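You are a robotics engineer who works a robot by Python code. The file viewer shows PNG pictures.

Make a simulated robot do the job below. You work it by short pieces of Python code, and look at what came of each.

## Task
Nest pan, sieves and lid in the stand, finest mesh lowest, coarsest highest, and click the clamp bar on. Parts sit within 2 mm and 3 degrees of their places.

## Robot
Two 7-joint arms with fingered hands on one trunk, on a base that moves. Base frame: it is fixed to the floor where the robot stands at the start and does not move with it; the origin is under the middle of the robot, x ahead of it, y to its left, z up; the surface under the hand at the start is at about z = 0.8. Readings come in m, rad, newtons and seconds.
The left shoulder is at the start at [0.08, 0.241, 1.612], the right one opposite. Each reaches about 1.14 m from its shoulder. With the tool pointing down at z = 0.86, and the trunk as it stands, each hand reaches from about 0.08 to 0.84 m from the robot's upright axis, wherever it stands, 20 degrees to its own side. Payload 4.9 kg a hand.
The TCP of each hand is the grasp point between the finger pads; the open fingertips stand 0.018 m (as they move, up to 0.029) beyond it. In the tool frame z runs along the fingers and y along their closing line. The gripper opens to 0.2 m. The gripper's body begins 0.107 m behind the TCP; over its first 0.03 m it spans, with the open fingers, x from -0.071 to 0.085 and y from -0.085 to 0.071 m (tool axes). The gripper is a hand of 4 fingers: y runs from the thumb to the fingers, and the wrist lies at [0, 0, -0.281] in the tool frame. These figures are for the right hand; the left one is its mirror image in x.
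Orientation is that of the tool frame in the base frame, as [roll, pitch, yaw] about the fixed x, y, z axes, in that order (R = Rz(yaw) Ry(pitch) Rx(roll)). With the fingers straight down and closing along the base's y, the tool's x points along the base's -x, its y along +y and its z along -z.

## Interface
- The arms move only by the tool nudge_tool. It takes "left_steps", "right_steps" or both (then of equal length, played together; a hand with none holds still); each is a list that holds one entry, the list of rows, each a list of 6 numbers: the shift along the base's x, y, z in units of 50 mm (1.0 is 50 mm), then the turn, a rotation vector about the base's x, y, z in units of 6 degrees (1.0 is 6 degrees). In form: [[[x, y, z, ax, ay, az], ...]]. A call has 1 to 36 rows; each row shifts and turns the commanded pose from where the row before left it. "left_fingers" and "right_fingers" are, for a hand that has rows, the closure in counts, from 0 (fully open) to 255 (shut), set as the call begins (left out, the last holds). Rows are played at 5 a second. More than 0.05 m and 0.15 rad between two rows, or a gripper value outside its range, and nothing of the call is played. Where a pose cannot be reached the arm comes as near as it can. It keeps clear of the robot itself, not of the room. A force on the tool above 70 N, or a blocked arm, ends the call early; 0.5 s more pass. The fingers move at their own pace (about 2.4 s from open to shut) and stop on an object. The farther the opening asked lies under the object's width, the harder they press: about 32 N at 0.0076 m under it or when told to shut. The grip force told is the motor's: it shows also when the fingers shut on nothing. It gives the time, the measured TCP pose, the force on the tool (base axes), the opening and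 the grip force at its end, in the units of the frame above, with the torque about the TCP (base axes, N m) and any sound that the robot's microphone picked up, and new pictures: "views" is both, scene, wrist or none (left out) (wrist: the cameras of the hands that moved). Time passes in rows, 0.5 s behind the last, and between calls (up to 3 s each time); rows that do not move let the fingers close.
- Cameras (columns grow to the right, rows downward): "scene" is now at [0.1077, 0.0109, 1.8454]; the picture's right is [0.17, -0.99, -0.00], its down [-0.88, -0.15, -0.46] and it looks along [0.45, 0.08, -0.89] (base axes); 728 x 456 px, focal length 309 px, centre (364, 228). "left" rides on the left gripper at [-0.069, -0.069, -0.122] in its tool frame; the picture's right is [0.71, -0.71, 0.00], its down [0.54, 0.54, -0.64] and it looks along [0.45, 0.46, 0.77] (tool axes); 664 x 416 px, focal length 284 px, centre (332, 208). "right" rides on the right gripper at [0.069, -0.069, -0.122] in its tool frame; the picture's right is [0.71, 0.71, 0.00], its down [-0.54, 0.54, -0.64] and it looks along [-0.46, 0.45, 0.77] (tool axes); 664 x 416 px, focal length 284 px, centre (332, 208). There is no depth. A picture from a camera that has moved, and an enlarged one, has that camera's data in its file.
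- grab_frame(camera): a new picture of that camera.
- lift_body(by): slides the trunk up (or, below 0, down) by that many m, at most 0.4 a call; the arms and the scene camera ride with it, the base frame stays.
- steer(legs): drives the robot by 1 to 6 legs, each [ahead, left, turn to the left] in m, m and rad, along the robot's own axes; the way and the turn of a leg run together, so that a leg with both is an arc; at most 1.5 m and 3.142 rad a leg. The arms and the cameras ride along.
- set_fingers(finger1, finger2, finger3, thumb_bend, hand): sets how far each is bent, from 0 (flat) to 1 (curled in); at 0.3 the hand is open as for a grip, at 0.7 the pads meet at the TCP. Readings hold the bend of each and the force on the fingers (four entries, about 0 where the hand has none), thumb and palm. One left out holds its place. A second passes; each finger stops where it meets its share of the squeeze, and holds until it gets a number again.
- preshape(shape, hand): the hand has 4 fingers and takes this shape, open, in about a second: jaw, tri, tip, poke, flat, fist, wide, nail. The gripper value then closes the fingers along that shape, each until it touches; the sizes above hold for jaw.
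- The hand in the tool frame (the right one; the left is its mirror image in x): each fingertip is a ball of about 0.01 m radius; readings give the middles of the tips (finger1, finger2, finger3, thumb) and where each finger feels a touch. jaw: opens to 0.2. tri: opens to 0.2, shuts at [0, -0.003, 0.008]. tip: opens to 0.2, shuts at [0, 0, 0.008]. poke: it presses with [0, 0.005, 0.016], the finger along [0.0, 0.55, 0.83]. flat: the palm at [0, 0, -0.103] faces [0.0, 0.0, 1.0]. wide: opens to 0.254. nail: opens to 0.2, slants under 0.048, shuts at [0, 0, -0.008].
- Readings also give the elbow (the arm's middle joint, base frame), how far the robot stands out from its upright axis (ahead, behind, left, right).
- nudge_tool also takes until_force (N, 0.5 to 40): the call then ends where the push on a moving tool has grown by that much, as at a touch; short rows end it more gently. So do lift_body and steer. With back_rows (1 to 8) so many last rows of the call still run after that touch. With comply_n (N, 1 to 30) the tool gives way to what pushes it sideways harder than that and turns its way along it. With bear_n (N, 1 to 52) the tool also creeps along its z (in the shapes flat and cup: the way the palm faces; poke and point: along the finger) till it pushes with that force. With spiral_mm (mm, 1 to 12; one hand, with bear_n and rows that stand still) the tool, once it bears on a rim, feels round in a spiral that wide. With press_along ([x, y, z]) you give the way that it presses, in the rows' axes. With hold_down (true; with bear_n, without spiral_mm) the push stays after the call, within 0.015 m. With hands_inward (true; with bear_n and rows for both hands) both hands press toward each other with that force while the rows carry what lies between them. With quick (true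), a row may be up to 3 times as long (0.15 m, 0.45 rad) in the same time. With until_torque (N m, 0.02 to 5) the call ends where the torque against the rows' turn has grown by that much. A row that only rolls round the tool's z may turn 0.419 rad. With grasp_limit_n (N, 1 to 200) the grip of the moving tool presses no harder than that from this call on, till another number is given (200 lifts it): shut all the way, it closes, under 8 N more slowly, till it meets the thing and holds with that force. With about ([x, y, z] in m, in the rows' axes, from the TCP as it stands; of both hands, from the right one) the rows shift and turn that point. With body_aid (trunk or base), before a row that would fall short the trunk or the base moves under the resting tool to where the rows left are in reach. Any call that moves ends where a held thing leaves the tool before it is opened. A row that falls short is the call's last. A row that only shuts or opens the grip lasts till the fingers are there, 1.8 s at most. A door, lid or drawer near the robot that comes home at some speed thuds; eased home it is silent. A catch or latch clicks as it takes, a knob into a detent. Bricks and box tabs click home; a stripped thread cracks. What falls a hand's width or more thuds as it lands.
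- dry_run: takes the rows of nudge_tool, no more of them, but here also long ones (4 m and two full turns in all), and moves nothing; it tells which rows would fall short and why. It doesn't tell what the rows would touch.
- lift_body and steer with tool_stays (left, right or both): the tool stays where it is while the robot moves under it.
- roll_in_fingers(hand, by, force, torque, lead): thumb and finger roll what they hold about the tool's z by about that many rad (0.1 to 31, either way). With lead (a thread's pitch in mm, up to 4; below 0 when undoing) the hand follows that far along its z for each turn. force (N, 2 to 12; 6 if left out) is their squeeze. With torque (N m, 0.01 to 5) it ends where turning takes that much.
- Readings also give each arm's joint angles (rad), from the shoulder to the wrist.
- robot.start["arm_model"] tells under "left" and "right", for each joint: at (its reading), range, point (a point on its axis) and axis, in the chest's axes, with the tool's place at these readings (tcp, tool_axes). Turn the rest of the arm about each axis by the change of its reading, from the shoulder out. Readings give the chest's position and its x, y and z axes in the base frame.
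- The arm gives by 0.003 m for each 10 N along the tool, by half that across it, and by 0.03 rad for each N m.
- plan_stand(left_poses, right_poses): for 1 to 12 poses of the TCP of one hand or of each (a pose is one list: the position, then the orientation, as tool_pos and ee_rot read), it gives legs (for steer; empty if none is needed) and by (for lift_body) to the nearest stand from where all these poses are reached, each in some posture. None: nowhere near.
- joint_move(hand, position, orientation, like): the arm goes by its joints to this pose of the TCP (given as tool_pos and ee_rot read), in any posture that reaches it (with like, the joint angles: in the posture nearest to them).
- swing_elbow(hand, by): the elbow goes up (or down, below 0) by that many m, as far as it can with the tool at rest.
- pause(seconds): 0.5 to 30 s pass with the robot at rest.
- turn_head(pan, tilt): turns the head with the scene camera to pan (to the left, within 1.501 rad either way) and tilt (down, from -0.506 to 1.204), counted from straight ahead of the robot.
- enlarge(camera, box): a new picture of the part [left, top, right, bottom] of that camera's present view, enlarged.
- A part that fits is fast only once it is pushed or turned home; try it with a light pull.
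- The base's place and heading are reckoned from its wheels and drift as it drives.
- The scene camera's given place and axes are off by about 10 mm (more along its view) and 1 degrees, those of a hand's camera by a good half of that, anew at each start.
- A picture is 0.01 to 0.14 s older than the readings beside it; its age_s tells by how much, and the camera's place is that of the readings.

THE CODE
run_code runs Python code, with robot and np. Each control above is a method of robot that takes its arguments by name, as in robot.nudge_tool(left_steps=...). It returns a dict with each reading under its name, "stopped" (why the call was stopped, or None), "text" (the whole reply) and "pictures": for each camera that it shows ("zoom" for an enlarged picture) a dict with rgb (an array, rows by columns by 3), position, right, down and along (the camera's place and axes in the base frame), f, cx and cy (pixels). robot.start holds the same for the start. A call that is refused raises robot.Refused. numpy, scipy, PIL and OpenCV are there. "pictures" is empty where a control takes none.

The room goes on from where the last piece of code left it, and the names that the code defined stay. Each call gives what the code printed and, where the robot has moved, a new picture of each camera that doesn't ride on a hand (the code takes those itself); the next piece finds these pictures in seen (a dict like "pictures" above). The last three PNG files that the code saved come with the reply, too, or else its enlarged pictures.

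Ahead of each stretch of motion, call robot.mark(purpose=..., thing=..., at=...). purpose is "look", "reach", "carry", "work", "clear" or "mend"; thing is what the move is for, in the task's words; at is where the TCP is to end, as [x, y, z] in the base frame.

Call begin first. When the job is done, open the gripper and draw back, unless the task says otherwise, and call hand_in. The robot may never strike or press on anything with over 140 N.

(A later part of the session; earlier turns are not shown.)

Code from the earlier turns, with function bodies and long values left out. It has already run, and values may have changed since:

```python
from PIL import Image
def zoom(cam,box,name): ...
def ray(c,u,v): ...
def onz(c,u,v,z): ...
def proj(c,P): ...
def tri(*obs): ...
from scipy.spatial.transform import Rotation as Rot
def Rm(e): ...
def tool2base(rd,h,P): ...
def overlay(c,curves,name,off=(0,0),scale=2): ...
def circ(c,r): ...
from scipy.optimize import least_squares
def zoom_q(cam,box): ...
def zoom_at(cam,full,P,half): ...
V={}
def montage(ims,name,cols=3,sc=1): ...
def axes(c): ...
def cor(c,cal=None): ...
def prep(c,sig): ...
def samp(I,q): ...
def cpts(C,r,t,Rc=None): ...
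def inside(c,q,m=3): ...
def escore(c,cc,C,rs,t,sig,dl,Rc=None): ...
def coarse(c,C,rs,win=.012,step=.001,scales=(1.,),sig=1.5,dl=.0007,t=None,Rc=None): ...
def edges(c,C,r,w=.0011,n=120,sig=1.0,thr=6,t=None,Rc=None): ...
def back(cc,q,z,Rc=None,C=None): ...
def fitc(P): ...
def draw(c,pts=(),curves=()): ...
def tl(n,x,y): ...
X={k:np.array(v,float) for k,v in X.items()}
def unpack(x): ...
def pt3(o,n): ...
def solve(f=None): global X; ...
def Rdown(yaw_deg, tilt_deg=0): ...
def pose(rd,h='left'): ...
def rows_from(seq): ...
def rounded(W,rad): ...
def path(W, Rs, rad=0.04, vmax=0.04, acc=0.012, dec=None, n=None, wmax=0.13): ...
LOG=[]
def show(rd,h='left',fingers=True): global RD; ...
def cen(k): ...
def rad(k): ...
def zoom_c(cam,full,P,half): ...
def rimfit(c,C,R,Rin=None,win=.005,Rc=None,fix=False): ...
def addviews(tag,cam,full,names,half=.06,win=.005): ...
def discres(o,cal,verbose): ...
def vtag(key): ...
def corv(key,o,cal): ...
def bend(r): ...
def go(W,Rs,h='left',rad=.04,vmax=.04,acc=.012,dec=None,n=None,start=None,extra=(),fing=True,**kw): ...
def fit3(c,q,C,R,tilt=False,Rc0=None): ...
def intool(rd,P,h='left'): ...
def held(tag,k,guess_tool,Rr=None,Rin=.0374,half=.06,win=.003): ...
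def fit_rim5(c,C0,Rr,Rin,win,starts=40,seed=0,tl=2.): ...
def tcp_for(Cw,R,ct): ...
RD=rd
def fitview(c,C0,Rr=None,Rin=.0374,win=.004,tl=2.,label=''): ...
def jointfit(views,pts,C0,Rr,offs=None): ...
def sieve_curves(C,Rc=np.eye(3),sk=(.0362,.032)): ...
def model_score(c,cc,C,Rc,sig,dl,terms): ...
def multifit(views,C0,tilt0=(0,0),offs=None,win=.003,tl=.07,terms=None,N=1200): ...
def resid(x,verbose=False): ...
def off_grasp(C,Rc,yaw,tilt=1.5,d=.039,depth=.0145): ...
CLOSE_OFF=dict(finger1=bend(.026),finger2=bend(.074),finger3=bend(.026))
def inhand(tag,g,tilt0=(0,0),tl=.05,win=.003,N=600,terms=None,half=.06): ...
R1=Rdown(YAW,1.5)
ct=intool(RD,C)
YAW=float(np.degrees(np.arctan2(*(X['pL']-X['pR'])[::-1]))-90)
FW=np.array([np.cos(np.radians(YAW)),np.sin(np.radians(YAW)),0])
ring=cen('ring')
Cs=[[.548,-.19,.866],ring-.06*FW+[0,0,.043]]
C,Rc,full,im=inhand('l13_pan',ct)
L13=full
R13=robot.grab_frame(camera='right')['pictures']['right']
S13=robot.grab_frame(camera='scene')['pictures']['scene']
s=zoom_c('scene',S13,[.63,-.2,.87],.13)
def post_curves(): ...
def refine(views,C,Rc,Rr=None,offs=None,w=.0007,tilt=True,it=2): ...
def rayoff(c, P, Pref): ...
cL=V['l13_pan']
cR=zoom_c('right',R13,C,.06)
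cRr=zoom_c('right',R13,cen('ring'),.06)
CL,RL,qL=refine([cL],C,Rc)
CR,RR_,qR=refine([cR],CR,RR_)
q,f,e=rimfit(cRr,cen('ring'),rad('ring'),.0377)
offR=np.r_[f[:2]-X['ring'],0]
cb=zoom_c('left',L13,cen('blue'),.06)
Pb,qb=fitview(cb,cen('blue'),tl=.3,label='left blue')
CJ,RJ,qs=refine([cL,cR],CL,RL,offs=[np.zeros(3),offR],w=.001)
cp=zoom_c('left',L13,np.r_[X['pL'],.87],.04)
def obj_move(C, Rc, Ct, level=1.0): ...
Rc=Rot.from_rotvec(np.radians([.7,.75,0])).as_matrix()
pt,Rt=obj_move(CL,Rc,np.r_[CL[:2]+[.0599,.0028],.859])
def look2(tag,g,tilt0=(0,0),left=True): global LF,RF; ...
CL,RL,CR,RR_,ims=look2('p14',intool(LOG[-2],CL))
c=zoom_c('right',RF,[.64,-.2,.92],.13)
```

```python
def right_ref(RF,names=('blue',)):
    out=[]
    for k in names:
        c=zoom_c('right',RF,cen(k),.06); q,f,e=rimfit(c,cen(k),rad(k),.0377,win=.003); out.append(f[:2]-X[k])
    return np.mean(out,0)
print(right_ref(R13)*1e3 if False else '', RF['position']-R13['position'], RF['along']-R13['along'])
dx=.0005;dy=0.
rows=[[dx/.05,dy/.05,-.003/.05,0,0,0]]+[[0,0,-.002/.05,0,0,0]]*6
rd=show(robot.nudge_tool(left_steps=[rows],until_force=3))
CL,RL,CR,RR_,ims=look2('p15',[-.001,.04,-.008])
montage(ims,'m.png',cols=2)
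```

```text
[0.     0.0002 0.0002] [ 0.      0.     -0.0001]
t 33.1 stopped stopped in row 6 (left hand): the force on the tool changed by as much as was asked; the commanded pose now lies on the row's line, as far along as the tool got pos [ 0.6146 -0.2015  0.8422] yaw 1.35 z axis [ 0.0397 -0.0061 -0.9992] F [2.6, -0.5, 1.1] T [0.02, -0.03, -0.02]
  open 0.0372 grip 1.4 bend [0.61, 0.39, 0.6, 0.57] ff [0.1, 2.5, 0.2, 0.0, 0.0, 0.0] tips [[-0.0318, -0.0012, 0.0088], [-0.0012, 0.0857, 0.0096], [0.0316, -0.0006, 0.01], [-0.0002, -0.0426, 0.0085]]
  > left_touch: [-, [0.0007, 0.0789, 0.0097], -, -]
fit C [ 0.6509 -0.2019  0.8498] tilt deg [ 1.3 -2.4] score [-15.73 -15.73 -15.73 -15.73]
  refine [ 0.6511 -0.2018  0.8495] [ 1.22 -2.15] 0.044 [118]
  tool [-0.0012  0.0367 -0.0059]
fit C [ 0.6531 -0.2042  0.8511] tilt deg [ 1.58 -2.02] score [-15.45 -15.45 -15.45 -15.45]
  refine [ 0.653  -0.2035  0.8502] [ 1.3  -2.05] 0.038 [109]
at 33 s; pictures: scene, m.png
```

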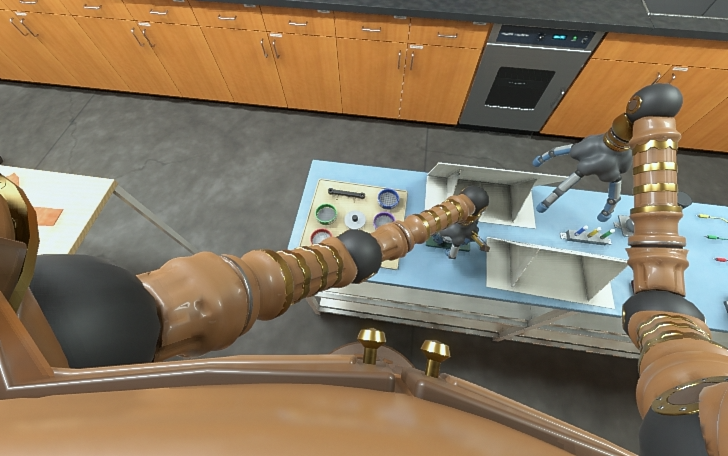

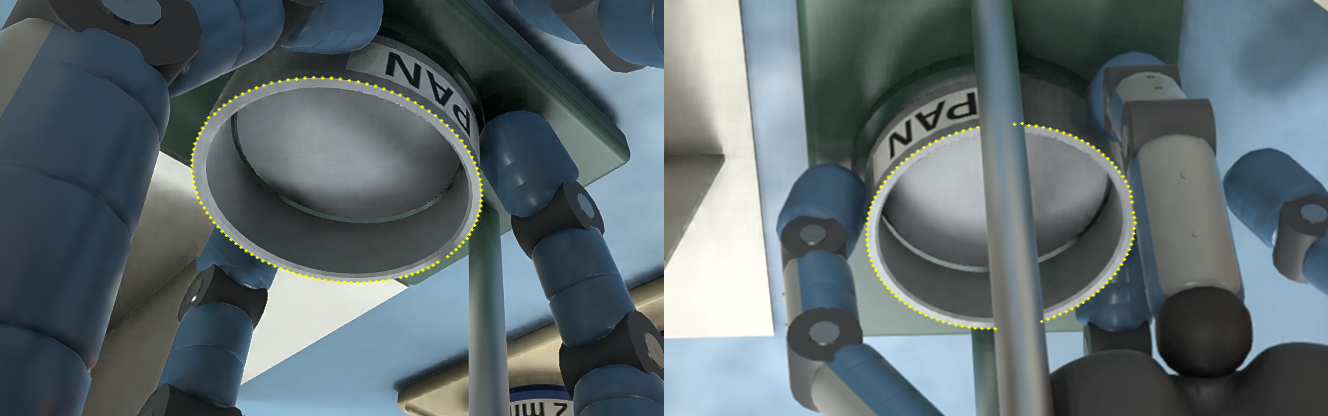

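```python
robot.mark(purpose='clear',thing='pan',at=[.53,-.2,.885])
rd=show(robot.set_fingers(hand='left',finger1=bend(.042),finger2=bend(.099),finger3=bend(.042)))
CL,RL,CR,RR_,ims=look2('p16',[-.001,.039,-.004])
montage(ims,'m.png',cols=2)
```

```text
t 34.9 stopped None pos [ 0.6138 -0.2006  0.8423] yaw 1.4 z axis [ 0.0387 -0.0051 -0.9992] F [0.6, -0.7, -0.6] T [0.01, -0.02, -0.02]
  open 0.0453 grip 0.0 bend [0.57, 0.34, 0.57, 0.57] ff [0.1, 0.0, 0.1, 0.0, 0.1, 0.0] tips [[-0.0431, 0.0005, 0.0091], [0.0, 0.1007, 0.009], [0.0416, 0.0007, 0.0078], [-0.0002, -0.0426, 0.0085]]
  > left_mean force: [0.28, -0.29, 0.14]
  > right_mean force: [-0.17, 0.17, 0.02]
fit C [ 0.6536 -0.2017  0.8457] tilt deg [0.26 0.99] score [-15.45 -15.45 -15.45 -15.45]
  refine [ 0.6536 -0.2017  0.8456] [0.11 1.34] 0.11 [97]
  tool [-0.0021  0.0399 -0.0017]
fit C [ 0.6541 -0.204   0.8487] tilt deg [0.31 0.  ] score [-15.34 -15.34 -15.34 -15.34]
  refine [ 0.654  -0.2033  0.8478] [-0.05  0.02] 0.038 [112]
at 35 s; pictures: scene, m.png
```

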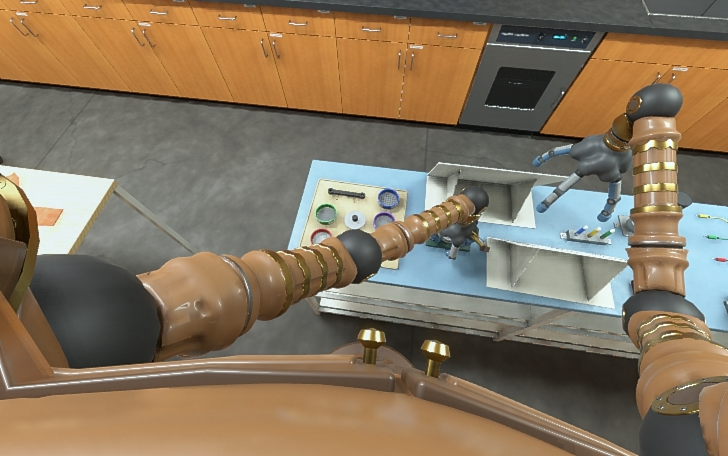

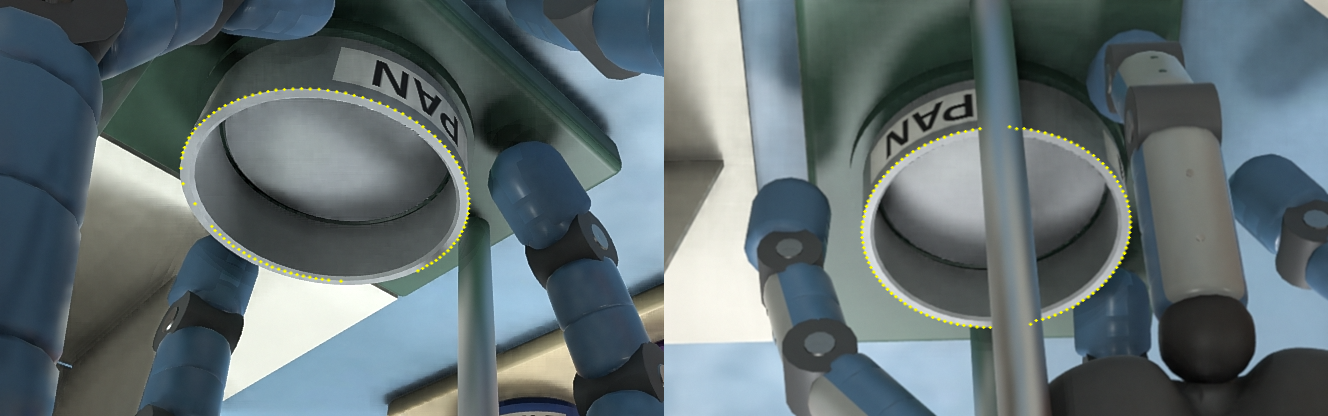

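```python
STACK={'pan':CR.copy()}; RING_R=np.array([.6551,-.2038,.8232])
Rroll=Rot.from_rotvec(np.radians(-1)*np.array([np.cos(np.radians(-30)),np.sin(np.radians(-30)),0])).as_matrix()
pg,Rg=off_grasp(cen('red'),np.eye(3),-30,tilt=1,depth=.0122); Rg=Rroll@Rg
print(pg,[ (pg+Rg@np.array(t_)).round(4) for t_ in ([-.042,0,.008],[0,.1,.008],[.042,0,.008])])
robot.mark(purpose='reach',thing='63 µm sieve',at=[float(x) for x in pg])
p0,R0=pose(RD)
rd=go([p0+[0,0,.048],[.505,-.203,.893],[.505,.1,.9],pg+[0,0,.06],pg],[R0,R0,None,Rg,Rg],rad=[.022,.05,.05,.03],vmax=.038,acc=.009,dec=.005)
def look1(tag,C0,tilt0=(0,0),half=.06):
    global LF
    LF=robot.grab_frame(camera='left')['pictures']['left']
    cL=V[tag+'L']=zoom_c('left',LF,C0,half)
    C,Rc=multifit([cL],np.array(C0),tilt0,tl=.02,N=400); CL,RL,qL=refine([cL],C,Rc); print('  tool',intool(RD,CL))
    return CL,RL,draw(cL,qL)
CL,RL,im=look1('r17',cen('red'))
montage([LF['rgb'],im],'m.png',cols=2)
```

```text
[0.5086 0.2735 0.8313] [array([0.4876, 0.2369, 0.8241]), array([0.5952, 0.2233, 0.8251]), array([0.5296, 0.3096, 0.8226])]
t 40.9 stopped None pos [0.509  0.2728 0.8324] yaw -29.77 z axis [ 0.0029 -0.0224 -0.9997] F [-0.2, -0.1, 0.3] T [0.02, 0.02, -0.02]
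  open 0.0455 grip 0.1 bend [0.57, 0.34, 0.57, 0.57] ff [0.0, 0.1, 0.1, 0.0, 0.0, 0.1] tips [[-0.0431, 0.0005, 0.0091], [0.0, 0.1007, 0.009], [0.0416, 0.0007, 0.0078], [-0.0002, -0.0426, 0.0085]]
  rows 24 err mm [ 0.4 -0.7  1.1]
fit C [0.5418 0.2553 0.8347] tilt deg [ 0.06 -0.3 ] score [-15.64 -15.64 -15.64 -15.64]
  refine [0.5422 0.2553 0.8343] [-0.1  -0.03] 0.038 [118]
  tool [ 0.0013  0.0375 -0.0014]
at 41 s; pictures: scene, m.png
```

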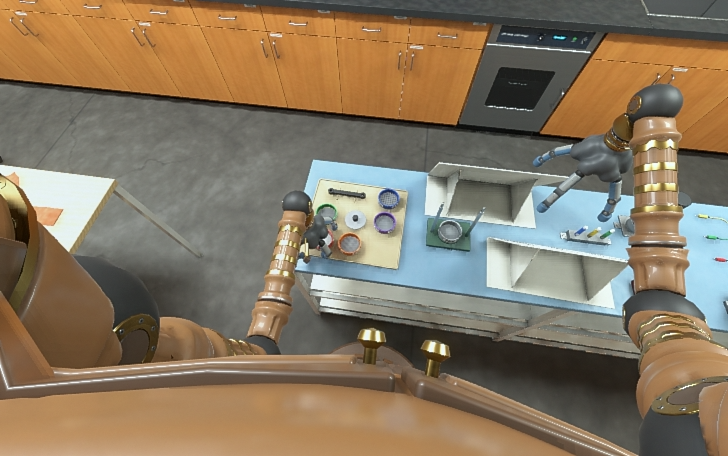

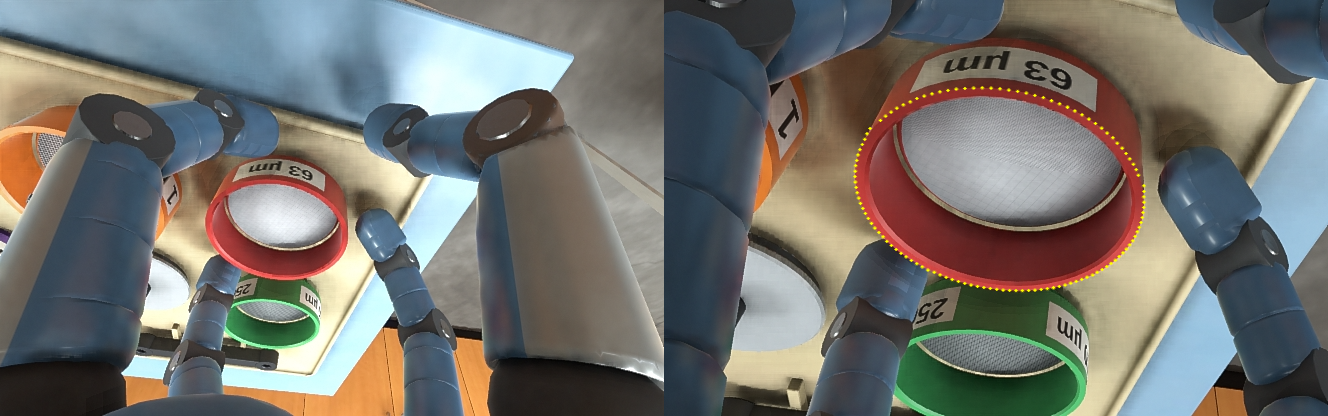

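```python
SC=robot.grab_frame(camera='scene')['pictures']['scene']
cs_=zoom_c('scene',SC,cen('ring')+[0,0,.015],.065)
rd=show(robot.nudge_tool(left_steps=[[[-.0005/.05,.0013/.05,-.003/.05,0,0,0]]]))
rd=show(robot.set_fingers(hand='left',**CLOSE_OFF))
rd=show(robot.pause(seconds=1.0))
CL,RL,im=look1('r18',CL)
Cs_,Rs2=multifit([cs_],cen('ring')+[0,0,.024],tl=.01,N=300,win=.002); Cs_,Rs2,qs=refine([cs_],Cs_,Rs2)
print('pan-ring (scene, across ray)',rayoff(cs_,Cs_,cen('ring')+[0,0,.024])*1e3)
montage([im,draw(cs_,qs,curves=post_curves())],'m.png',cols=2)
```

```text
t 41.6 stopped None pos [0.5082 0.2753 0.8308] yaw -29.76 z axis [ 0.0011 -0.0294 -0.9996] F [-0.1, -0.7, 4.0] T [-0.12, 0.07, 0.03]
  open 0.0458 grip 1.5 bend [0.57, 0.34, 0.57, 0.57] ff [3.0, 0.0, 0.0, 0.1, 0.0, 0.1] tips [[-0.0432, 0.0009, 0.0075], [0.0, 0.1007, 0.009], [0.0416, 0.0007, 0.0078], [-0.0002, -0.0426, 0.0085]]
  > left_touch: [[-0.0411, -0.0044, 0.0186], -, -, -]
t 42.9 stopped None pos [0.5082 0.2754 0.8312] yaw -29.76 z axis [-0.0011 -0.0293 -0.9996] F [0.2, -1.1, 3.4] T [-0.14, 0.11, -0.05]
  open 0.0416 grip 4.3 bend [0.59, 0.4, 0.64, 0.57] ff [4.5, 2.3, 2.1, 0.1, 0.0, 0.1] tips [[-0.0382, -0.0006, 0.0086], [0.0003, 0.0849, 0.009], [0.0257, -0.0008, 0.0077], [-0.0002, -0.0426, 0.0085]]
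  > left_mean force: [-0.54, -0.99, 4.14]
  > left_touch: [[-0.037, -0.0052, 0.0194], [-0.0016, 0.0766, 0.0092], [0.0196, 0.005, 0.0074], -]
  > right_mean force: [0.05, -0.06, 0.22]
t 43.9 stopped None pos [0.5082 0.2754 0.8312] yaw -29.76 z axis [-0.0011 -0.0293 -0.9996] F [-1.6, -1.4, 3.9] T [-0.19, 0.14, 0.03]
  open 0.0416 grip 5.8 bend [0.59, 0.39, 0.65, 0.57] ff [4.6, 3.5, 3.3, 0.0, 0.0, 0.0] tips [[-0.0382, -0.0006, 0.0086], [-0.0012, 0.0867, 0.0093], [0.0226, 0.0016, 0.0073], [-0.0002, -0.0426, 0.0085]]
  > left_mean force: [-0.45, -1.08, 4.34]
  > left_touch: [[-0.0362, -0.0059, 0.0202], [-0.0011, 0.0788, 0.0097], [0.018, 0.0071, 0.0069], -]
  > right_mean force: [-0.13, 0.21, -0.06]
fit C [0.5417 0.2509 0.8357] tilt deg [ 1.06 -0.95] score [-13.37 -13.36 -13.36 -13.36]
  refine [0.5419 0.251  0.8352] [ 0.65 -1.41] 0.139 [96]
  tool [-0.0046  0.0415 -0.0034]
fit C [ 0.6525 -0.2016  0.8495] tilt deg [ 0.03 -0.14] score [-17.17 -17.16 -17.15 -17.13]
  refine [ 0.6537 -0.2021  0.8473] [ 0.02 -0.  ] 0.029 [119]
pan-ring (scene, across ray) [-0.575  0.093 -0.339]
at 44 s; pictures: scene, m.png
```

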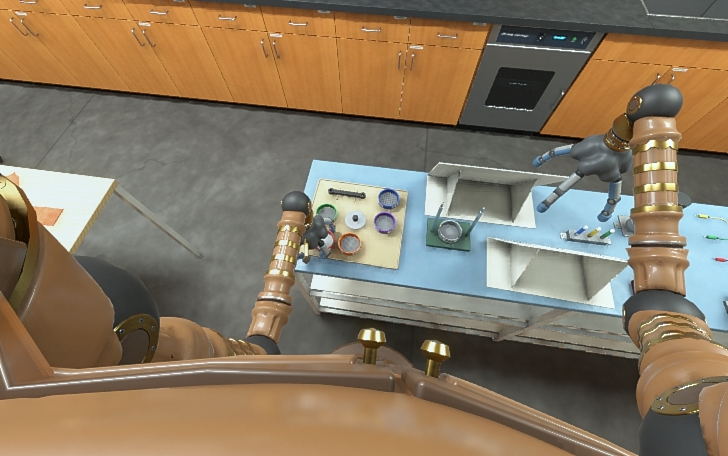

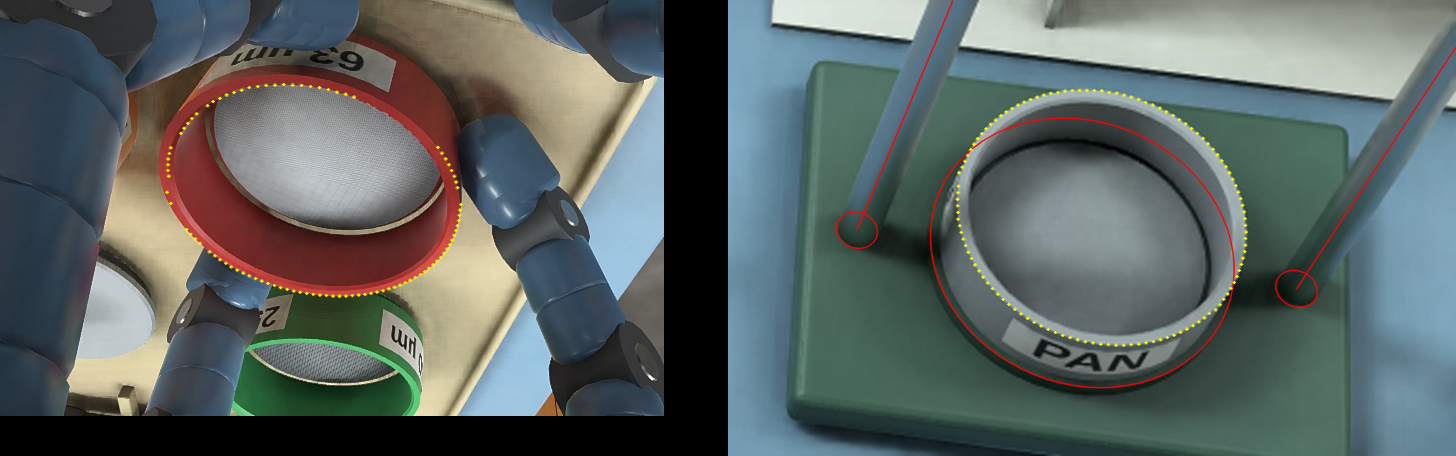

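```python
rd=show(robot.nudge_tool(left_steps=[[[.003/.05,-.001/.05,.0008/.05,0,0,0],[.004/.05,-.001/.05,.0002/.05,0,0,0]]]))
rd=show(robot.set_fingers(hand='left',**CLOSE_OFF))
rd=show(robot.pause(seconds=1.0))
TERMS=[(.0409,0,0,2*np.pi,72,1.3),(.0381,0,0,2*np.pi,72,.7),(.0409,.024,-1.1,1.1,30,.5),(.0374,.0234,2.1,4.2,30,.5)]
p,R=pose(RD)
CL,RL,im=look1('r19',p+R@np.array([0,.04,-.003]))
montage([LF['rgb'],im],'m.png',cols=2)
```

```text
t 44.8 stopped None pos [0.514  0.2735 0.8302] yaw -29.77 z axis [ 0.001  -0.0236 -0.9997] F [1.1, -0.4, -0.5] T [-0.01, -0.04, 0.0]
  open 0.0406 grip 1.1 bend [0.59, 0.41, 0.61, 0.57] ff [0.3, 0.5, 0.2, 0.0, 0.0, 0.0] tips [[-0.0373, -0.0012, 0.0088], [-0.0004, 0.083, 0.0084], [0.0327, -0.003, 0.0095], [-0.0002, -0.0426, 0.0085]]
  > left_touch: [-, [-0.0002, 0.0747, 0.0091], -, -]
t 45.7 stopped None pos [0.5141 0.2737 0.8307] yaw -29.77 z axis [ 0.001  -0.0236 -0.9997] F [0.9, 0.8, 1.3] T [-0.01, 0.02, -0.02]
  open 0.0394 grip 8.6 bend [0.59, 0.41, 0.62, 0.57] ff [4.5, 6.0, 6.8, 0.0, 0.0, 0.0] tips [[-0.0349, -0.0012, 0.0114], [-0.0015, 0.0822, 0.0087], [0.029, -0.0001, 0.0095], [-0.0002, -0.0426, 0.0085]]
  > left_mean force: [-0.14, 0.11, 1.16]
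  > left_touch: [[-0.0295, 0.0038, 0.011], [-0.0009, 0.0732, 0.0088], [0.0238, 0.0053, 0.0101], -]
  > right_mean force: [-0.11, 0.07, -0.3]
t 46.7 stopped None pos [0.5141 0.2736 0.8307] yaw -29.77 z axis [ 0.001  -0.0236 -0.9997] F [-0.2, 0.6, 1.5] T [-0.05, 0.0, -0.01]
  open 0.0394 grip 8.5 bend [0.59, 0.41, 0.62, 0.57] ff [4.5, 6.1, 6.9, 0.0, 0.1, 0.1] tips [[-0.0349, -0.0012, 0.0114], [-0.0015, 0.0822, 0.0087], [0.029, -0.0001, 0.0095], [-0.0002, -0.0426, 0.0085]]
  > left_mean force: [0.37, 0.21, 1.49]
  > left_touch: [[-0.0305, 0.0038, 0.0108], [-0.0009, 0.0733, 0.0089], [0.0243, 0.0051, 0.009], -]
  > right_mean force: [-0.03, -0.01, 0.04]
fit C [0.5464 0.2547 0.8336] tilt deg [-2.21 -1.7 ] score [-15.39 -15.39 -15.39 -15.38]
  refine [0.5471 0.2549 0.8325] [-2.46 -2.62] 0.115 [95]
  tool [ 0.0001  0.038  -0.0013]
at 47 s; pictures: scene, m.png
```

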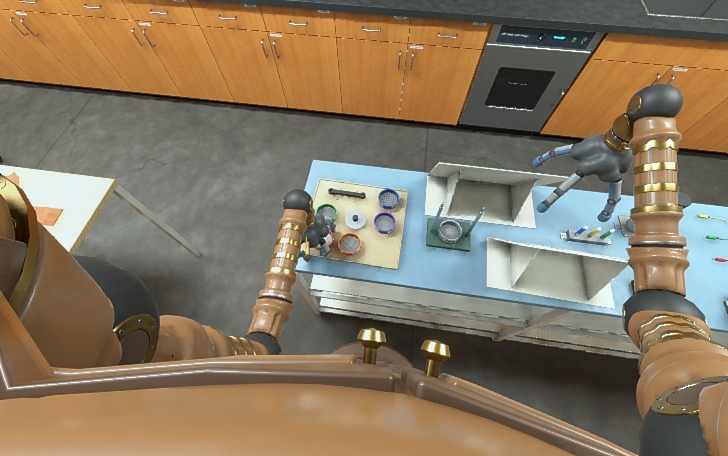

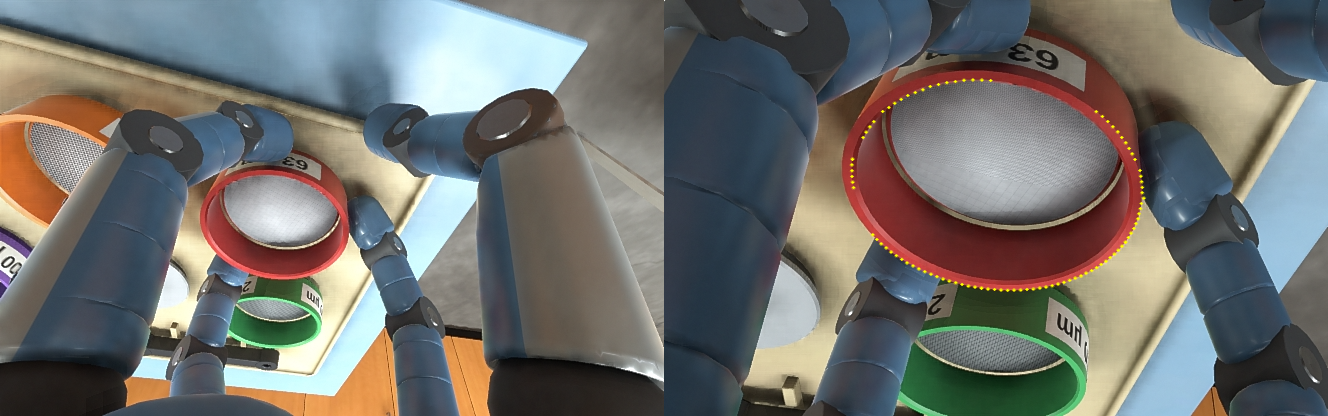

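```python
rd=show(robot.set_fingers(hand='left',finger1=bend(.027),finger2=bend(.094),finger3=bend(.027)))
rd=show(robot.pause(seconds=.5))
def tipcentre(rd,ids=(0,1,2)):
    T=np.array(rd['left_fingertips'])[list(ids)]
    s=least_squares(lambda p:np.hypot(T[:,0]-p[0],T[:,1]-p[1])-p[2],[0,T[:,1].mean(),.048]); return s.x
print(tipcentre(rd))
```

```text
t 47.7 stopped None pos [0.5139 0.2735 0.8302] yaw -29.77 z axis [ 0.001  -0.0236 -0.9997] F [0.6, -0.2, -0.2] T [-0.04, 0.03, 0.0]
  open 0.0343 grip 0.1 bend [0.65, 0.36, 0.64, 0.57] ff [0.1, 0.0, 0.1, 0.0, 0.1, 0.1] tips [[-0.0227, 0.0006, 0.0056], [-0.0003, 0.096, 0.0076], [0.0265, 0.0009, 0.0074], [-0.0002, -0.0426, 0.0085]]
  > left_mean force: [-0.16, 0.2, 0.78]
  > right_mean force: [0.07, 0.36, 0.22]
t 48.2 stopped None pos [0.514  0.2736 0.8302] yaw -29.77 z axis [ 0.001  -0.0236 -0.9997] F [-0.5, -0.2, -0.2] T [0.0, 0.02, -0.01]
  open 0.0343 grip 0.1 bend [0.65, 0.36, 0.63, 0.57] ff [0.1, 0.0, 0.0, 0.1, 0.0, 0.1] tips [[-0.0227, 0.0006, 0.0056], [-0.0004, 0.0961, 0.0088], [0.0271, 0.0012, 0.0075], [-0.0002, -0.0426, 0.0085]]
  > left_mean force: [0.07, 0.2, -0.65]
  > right_mean force: [0.13, -0.04, -0.44]
[0.0017 0.0453 0.0509]
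at 48 s; pictures: scene
```

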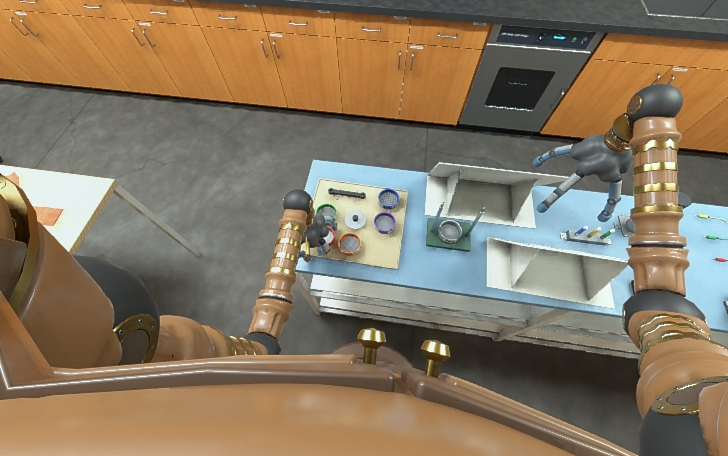

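```python
rd=show(robot.set_fingers(hand='left',finger2=bend(.074)))
rd=show(robot.pause(seconds=1.0))
tc=tipcentre(rd);print(tc)
p,R=pose(RD)
CL,RL,im=look1('r20',p+R@np.array([tc[0]-.001,tc[1],-.004]))
montage([LF['rgb'],im],'m.png',cols=2)
```

```text
t 49.3 stopped None pos [0.5141 0.2735 0.8307] yaw -29.77 z axis [ 0.0046 -0.0234 -0.9997] F [0.1, 0.2, 1.2] T [-0.01, -0.04, 0.05]
  open 0.0323 grip 4.7 bend [0.65, 0.39, 0.62, 0.57] ff [1.9, 4.9, 3.3, 0.0, 0.0, 0.1] tips [[-0.0237, -0.001, 0.0075], [0.0002, 0.0882, 0.0095], [0.0277, -0.0011, 0.0096], [-0.0002, -0.0426, 0.0085]]
  > left_mean force: [0.31, -0.13, 0.7]
  > left_touch: [[-0.0175, 0.0051, 0.0075], [0.001, 0.08, 0.0094], [0.0249, 0.0065, 0.0098], -]
  > right_mean force: [0.03, 0.02, -0.11]
t 50.3 stopped None pos [0.514  0.2736 0.8304] yaw -29.82 z axis [ 0.0036 -0.0251 -0.9997] F [0.1, -0.2, 0.9] T [-0.03, -0.1, 0.04]
  open 0.0326 grip 5.2 bend [0.65, 0.38, 0.62, 0.57] ff [1.8, 5.0, 3.4, 0.0, 0.0, 0.0] tips [[-0.0234, -0.0012, 0.0062], [0.0002, 0.0882, 0.0095], [0.029, -0.0007, 0.0088], [-0.0002, -0.0426, 0.0085]]
  > left_mean force: [-0.06, 0.62, 0.76]
  > left_touch: [[-0.0177, 0.0056, 0.0058], [0.0016, 0.0812, 0.0105], [0.0248, 0.0073, 0.0091], -]
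  > right_mean force: [-0.2, -0.18, 0.15]
[0.0024 0.0398 0.0484]
fit C [0.5514 0.2547 0.8349] tilt deg [ 0.03 -0.3 ] score [-16.65 -16.65 -16.65 -16.65]
  refine [0.5516 0.2546 0.8347] [ 0.01 -0.02] 0.052 [119]
  tool [ 0.0021  0.0421 -0.0037]
at 50 s; pictures: scene, m.png
```

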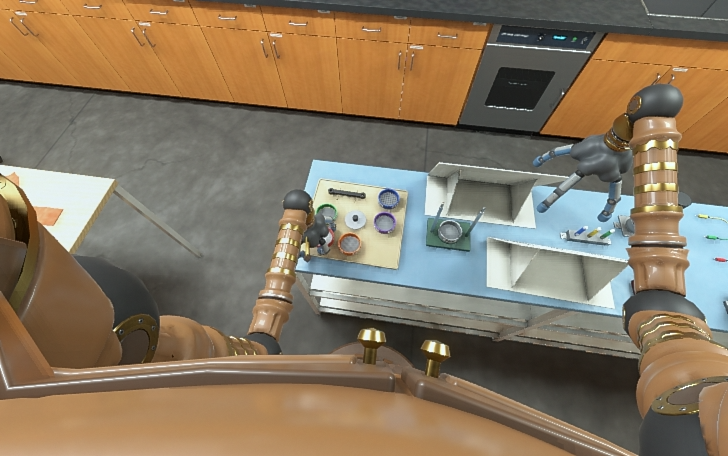

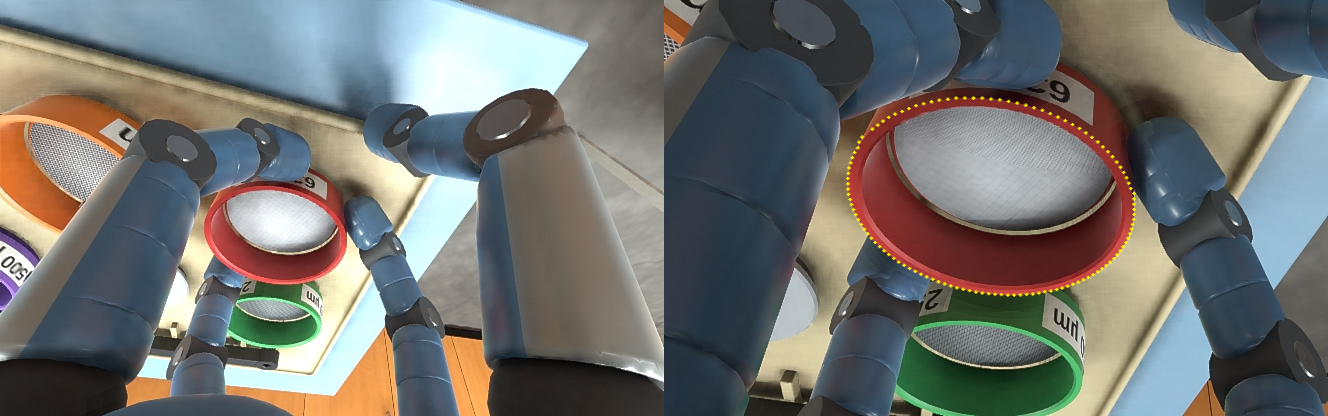

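```python
robot.mark(purpose='carry',thing='63 µm sieve',at=[.613,-.203,.868])
ct=intool(RD,CL)
p0,R0=pose(RD)
rd=go([p0+[0,0,.02]],[R0],vmax=.008,acc=.003,dec=.008,extra=[[0]*6]*2)
p,R=pose(RD)
CL,RL,im=look1('r21',p+R@ct)
Image.fromarray(im).save('m.png')
```

```text
t 51.8 stopped None pos [0.5146 0.2722 0.8491] yaw -29.82 z axis [ 0.0018 -0.0241 -0.9997] F [-0.1, -0.5, 0.2] T [-0.03, 0.03, 0.02]
  open 0.0326 grip 5.1 bend [0.65, 0.38, 0.62, 0.57] ff [1.9, 5.2, 3.3, 0.0, 0.0, 0.1] tips [[-0.0234, -0.0012, 0.0062], [0.0002, 0.0882, 0.0095], [0.029, -0.0007, 0.0088], [-0.0002, -0.0426, 0.0085]]
  > left_mean force: [-0.01, -0.32, -0.01]
  > left_touch: [[-0.018, 0.0051, 0.0058], [-0.0002, 0.0816, 0.0109], [0.0249, 0.007, 0.0091], -]
  > right_mean force: [-0.31, -0.13, -0.09]
  rows 7 err mm [ 0.6 -1.4 -1.3]
fit C [0.5501 0.2528 0.8542] tilt deg [-0.27  0.15] score [-17.97 -17.97 -17.97 -17.97]
  refine [0.5503 0.2528 0.854 ] [-0.25  0.56] 0.043 [119]
  tool [ 0.0008  0.0407 -0.0043]
at 52 s; pictures: scene, m.png
```

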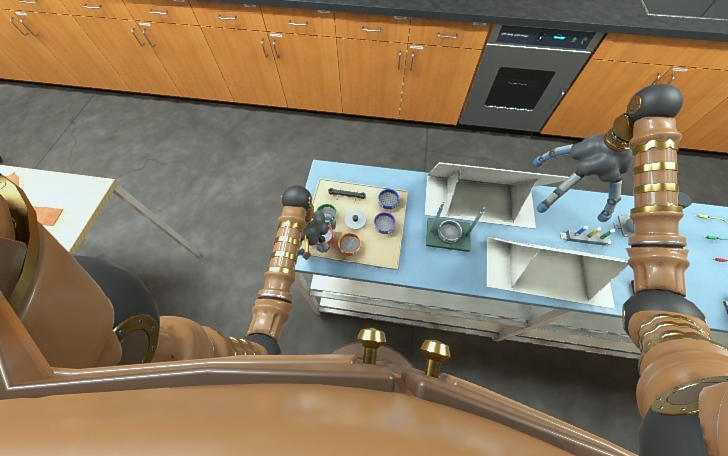

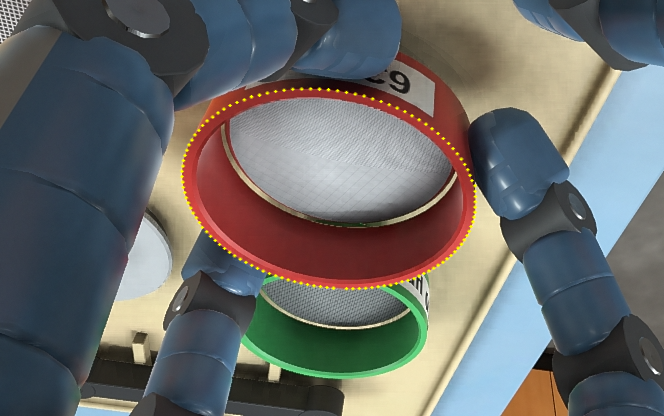

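```python
def yawed(R,deg): return Rot.from_rotvec([0,0,np.radians(deg)]).as_matrix()@R
def curyaw(R): return np.degrees(np.arctan2(R[1,1],R[0,1]))
ct=intool(RD,CL); _,Rl=obj_move(CL,RL,CL)
Rf=yawed(Rl,YAW-curyaw(Rl)); print(Rf[:,2])
AX_L=np.array([.6542,-.2022]); AX_R=RING_R[:2]
Cs=[[.548,.25,.888],[.545,.05,.89],[.545,-.203,.892],np.r_[AX_L,.885]]
Rs_=[Rl,Rf,Rf,Rf]
rd=go([tcp_for(c_,R_,ct) for c_,R_ in zip(Cs,Rs_)],Rs_,rad=[.025,.05,.055],vmax=.032,acc=.007,dec=.003)
CL,RL,CR,RR_,ims=look2('r22',ct)
print('vs pan (right cam)',(CR-STACK['pan'])*1e3,'vs ring',(CR[:2]-AX_R)*1e3, 'cam',RF['position']-R13['position'])
montage(ims,'m.png',cols=2)
```

```text
[ 0.0202 -0.0107 -0.9997]
t 58.1 stopped None pos [ 0.6136 -0.2032  0.8808] yaw 1.63 z axis [ 0.0269 -0.0102 -0.9996] F [-0.5, -0.1, -1.4] T [-0.02, 0.02, -0.03]
  open 0.0327 grip 5.0 bend [0.65, 0.38, 0.62, 0.57] ff [1.8, 5.0, 3.2, 0.0, 0.1, 0.0] tips [[-0.0234, -0.0012, 0.0062], [0.0002, 0.0882, 0.0095], [0.029, -0.0007, 0.0088], [-0.0002, -0.0426, 0.0085]]
  > left_touch: [[-0.0184, 0.006, 0.0058], [0.0003, 0.0813, 0.0097], [0.0241, 0.0073, 0.0092], -]
  rows 27 err mm [-0.   1.1  0.9]
fit C [ 0.6528 -0.201   0.8869] tilt deg [ 0.11 -0.52] score [-19.31 -19.31 -19.3  -19.3 ]
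  refine [ 0.6529 -0.2009  0.8867] [-0.16 -0.25] 0.037 [117]
  tool [ 0.0011  0.0395 -0.0048]
fit C [ 0.6542 -0.2034  0.8874] tilt deg [ 0.39 -0.1 ] score [-18.81 -18.81 -18.81 -18.81]
  refine [ 0.6541 -0.2027  0.8866] [-0.01 -0.09] 0.039 [109]
vs pan (right cam) [ 0.1095  0.5663 38.7902] vs ring [-0.987   1.0841] cam [0.     0.0001 0.    ]
at 58 s; pictures: scene, m.png
```

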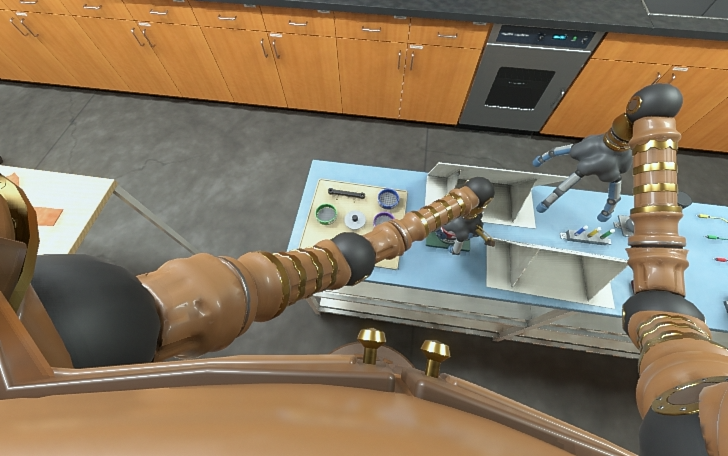

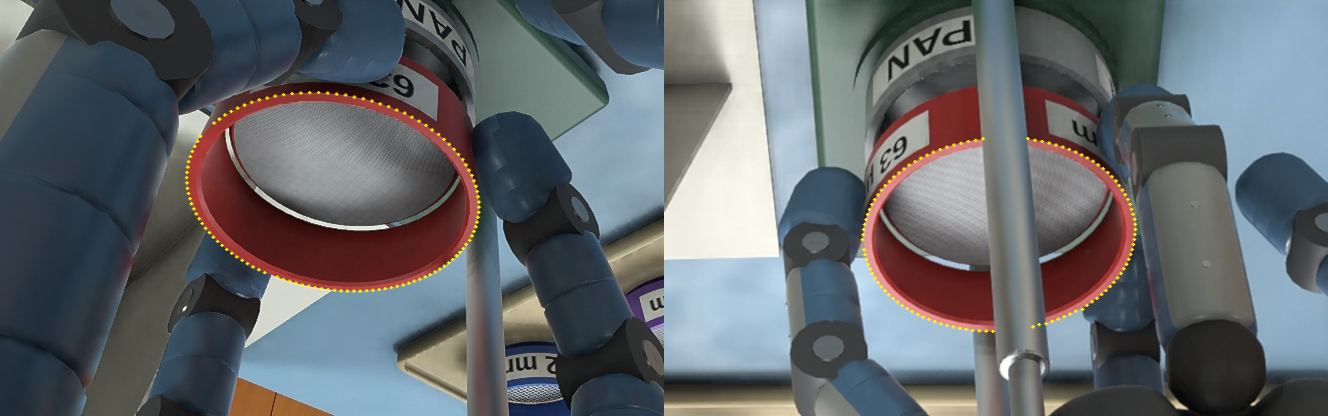

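```python
def lower(dx,dy,dz,n=6,**kw):
    fr=np.diff(np.sin(np.linspace(0,np.pi/2,n+1))); fx=np.zeros(n); fx[:2]=.5
    rows=[[float(dx*a/.05),float(dy*a/.05),float(dz*b/.05),0,0,0] for a,b in zip(fx,fr)]
    return show(robot.nudge_tool(left_steps=[rows],**kw))
ct=intool(RD,CL)
rd=lower(.0006,-.0008,-.0145)
CL,RL,CR,RR_,ims=look2('r23',ct)
print('vs pan (right cam)',(CR-STACK['pan'])*1e3,'vs ring',(CR[:2]-AX_R)*1e3)
montage(ims,'m.png',cols=2)
```

```text
t 59.8 stopped None pos [ 0.6128 -0.205   0.8656] yaw 1.63 z axis [ 0.0269 -0.0102 -0.9996] F [-0.5, 0.0, -0.7] T [-0.03, 0.01, -0.04]
  open 0.0326 grip 4.9 bend [0.65, 0.38, 0.62, 0.57] ff [1.8, 5.0, 3.2, 0.0, 0.0, 0.0] tips [[-0.0234, -0.0012, 0.0062], [0.0002, 0.0882, 0.0095], [0.029, -0.0007, 0.0088], [-0.0002, -0.0426, 0.0085]]
  > left_touch: [[-0.0182, 0.0063, 0.0067], [0.0001, 0.0813, 0.0103], [0.0254, 0.0065, 0.0095], -]
fit C [ 0.6535 -0.202   0.871 ] tilt deg [-0.06 -0.35] score [-16.89 -16.89 -16.89 -16.89]
  refine [ 0.6538 -0.2019  0.8707] [-0.21 -0.24] 0.039 [119]
  tool [ 0.0019  0.0412 -0.004 ]
fit C [ 0.6546 -0.2053  0.8731] tilt deg [ 0.28 -0.14] score [-17.32 -17.32 -17.32 -17.32]
  refine [ 0.6545 -0.2047  0.8724] [-0.09 -0.11] 0.051 [108]
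vs pan (right cam) [ 0.4926 -1.4318 24.6147] vs ring [-0.6039 -0.9139]
at 60 s; pictures: scene, m.png
```

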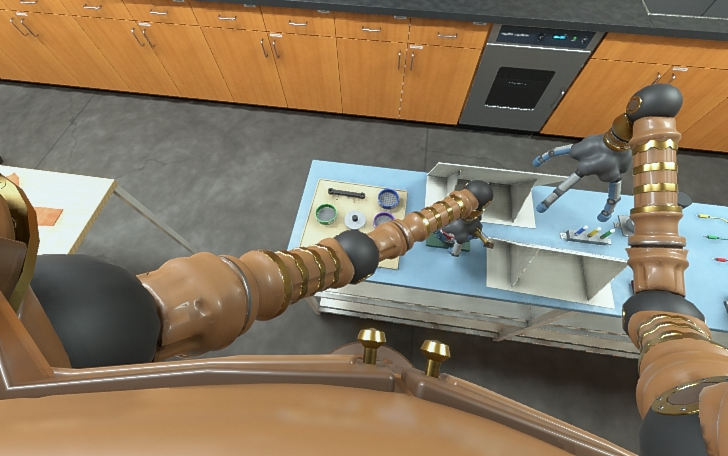

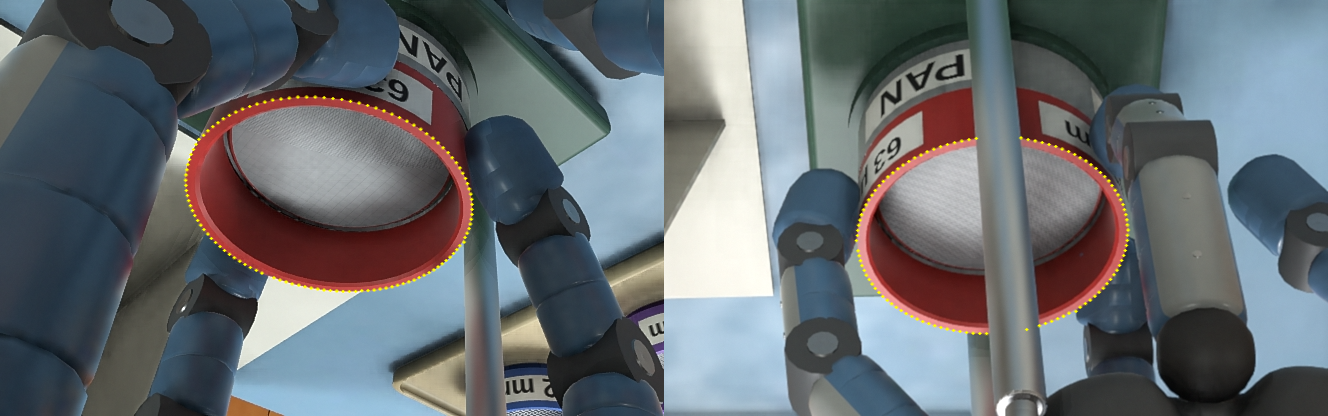

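```python
robot.mark(purpose='clear',thing='63 µm sieve',at=[.52,-.2,.91])
OPEN3=dict(finger1=bend(.042),finger2=bend(.099),finger3=bend(.042))
rd=show(robot.set_fingers(hand='left',**OPEN3))
CL,RL,CR,RR_,ims=look2('r24',[.001,.04,-.004])
print('vs pan (right cam)',(CR-STACK['pan'])*1e3,'vs ring',(CR[:2]-AX_R)*1e3)
STACK['red']=CR.copy()
montage(ims,'m.png',cols=2)
```

```text
t 61.0 stopped None pos [ 0.613  -0.2051  0.8657] yaw 1.63 z axis [ 0.0269 -0.0102 -0.9996] F [0.1, 1.0, 0.1] T [0.01, 0.0, 0.01]
  open 0.0445 grip 0.0 bend [0.57, 0.34, 0.57, 0.57] ff [0.0, 0.0, 0.0, 0.0, 0.0, 0.0] tips [[-0.0425, -0.0004, 0.0077], [0.0002, 0.0988, 0.0083], [0.0415, 0.0, 0.008], [-0.0002, -0.0426, 0.0085]]
  > left_mean force: [-0.14, 0.0, -0.37]
  > right_mean force: [-0.12, -0.06, 0.19]
fit C [ 0.6546 -0.2011  0.8707] tilt deg [-0.16 -0.21] score [-18.25 -18.25 -18.25 -18.25]
  refine [ 0.6548 -0.201   0.8705] [-0.25 -0.06] 0.04 [120]
  tool [ 0.0029  0.042  -0.0037]
fit C [ 0.6558 -0.2041  0.8727] tilt deg [0.06 0.2 ] score [-16.7 -16.7 -16.7 -16.7]
  refine [ 0.6557 -0.2031  0.8716] [-0.09  0.06] 0.041 [108]
vs pan (right cam) [ 1.6716  0.1853 23.8566] vs ring [0.575  0.7032]
at 61 s; pictures: scene, m.png
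```

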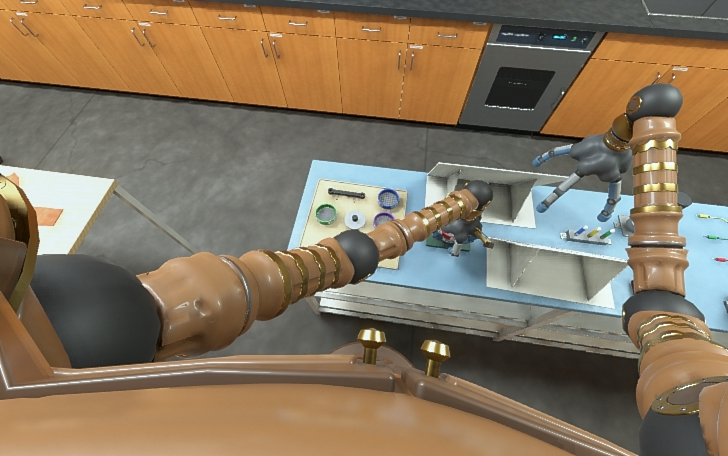

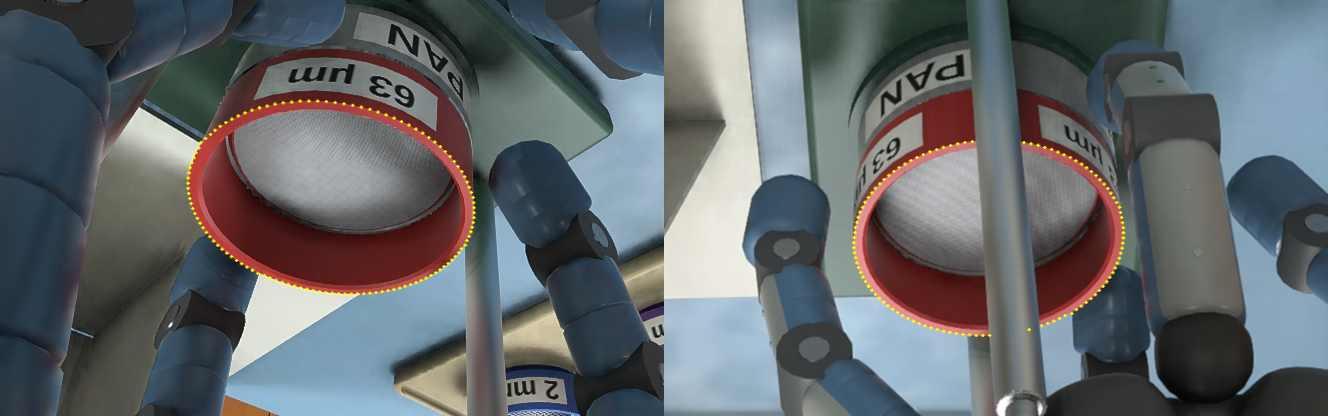

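```python
pg,Rg=off_grasp(cen('green')+[0,0,-.0008],np.eye(3),YAW,tilt=1.5,d=.04,depth=.0145)
print(pg)
robot.mark(purpose='reach',thing='250 µm sieve',at=[float(x) for x in pg])
p0,R0=pose(RD)
rd=go([p0+[0,0,.046],[.505,-.203,.913],[.51,-.06,.913],pg+[0,0,.065],pg],[R0,R0,None,Rg,Rg],rad=[.022,.05,.05,.035],vmax=.038,acc=.009,dec=.005)
CL,RL,im=look1('g25',cen('green'))
SC=robot.grab_frame(camera='scene')['pictures']['scene']
cs_=zoom_c('scene',SC,cen('ring')+[0,0,.03],.065)
Cs_,Rs2=multifit([cs_],cen('ring')+[0,0,.048],tl=.01,N=300,win=.002); Cs_,Rs2,qs=refine([cs_],Cs_,Rs2)
montage([LF['rgb'],im,draw(cs_,qs,curves=post_curves())],'m.png',cols=3)
```

```text
[0.6099 0.2619 0.8282]
t 66.0 stopped None pos [0.61   0.2625 0.827 ] yaw 1.68 z axis [ 0.0217 -0.0044 -0.9998] F [-0.4, 0.0, -0.3] T [0.0, 0.02, 0.0]
  open 0.0453 grip 0.1 bend [0.57, 0.34, 0.57, 0.57] ff [0.1, 0.0, 0.0, 0.0, 0.0, 0.0] tips [[-0.0425, -0.0004, 0.0077], [0.0002, 0.0988, 0.0083], [0.0415, 0.0, 0.008], [-0.0002, -0.0426, 0.0085]]
  rows 24 err mm [ 0.1  0.6 -1.2]
fit C [0.6495 0.2642 0.8347] tilt deg [ 0.15 -0.26] score [-18.3  -18.29 -18.29 -18.29]
  refine [0.6497 0.2643 0.8344] [-0.02  0.04] 0.048 [117]
  tool [ 0.0006  0.0399 -0.0065]
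fit C [ 0.6535 -0.2013  0.8748] tilt deg [-0.42  0.11] score [-17.81 -17.8  -17.8  -17.8 ]
  refine [ 0.6547 -0.2017  0.8726] [-0.04  0.24] 0.033 [110]
at 66 s; pictures: scene
```

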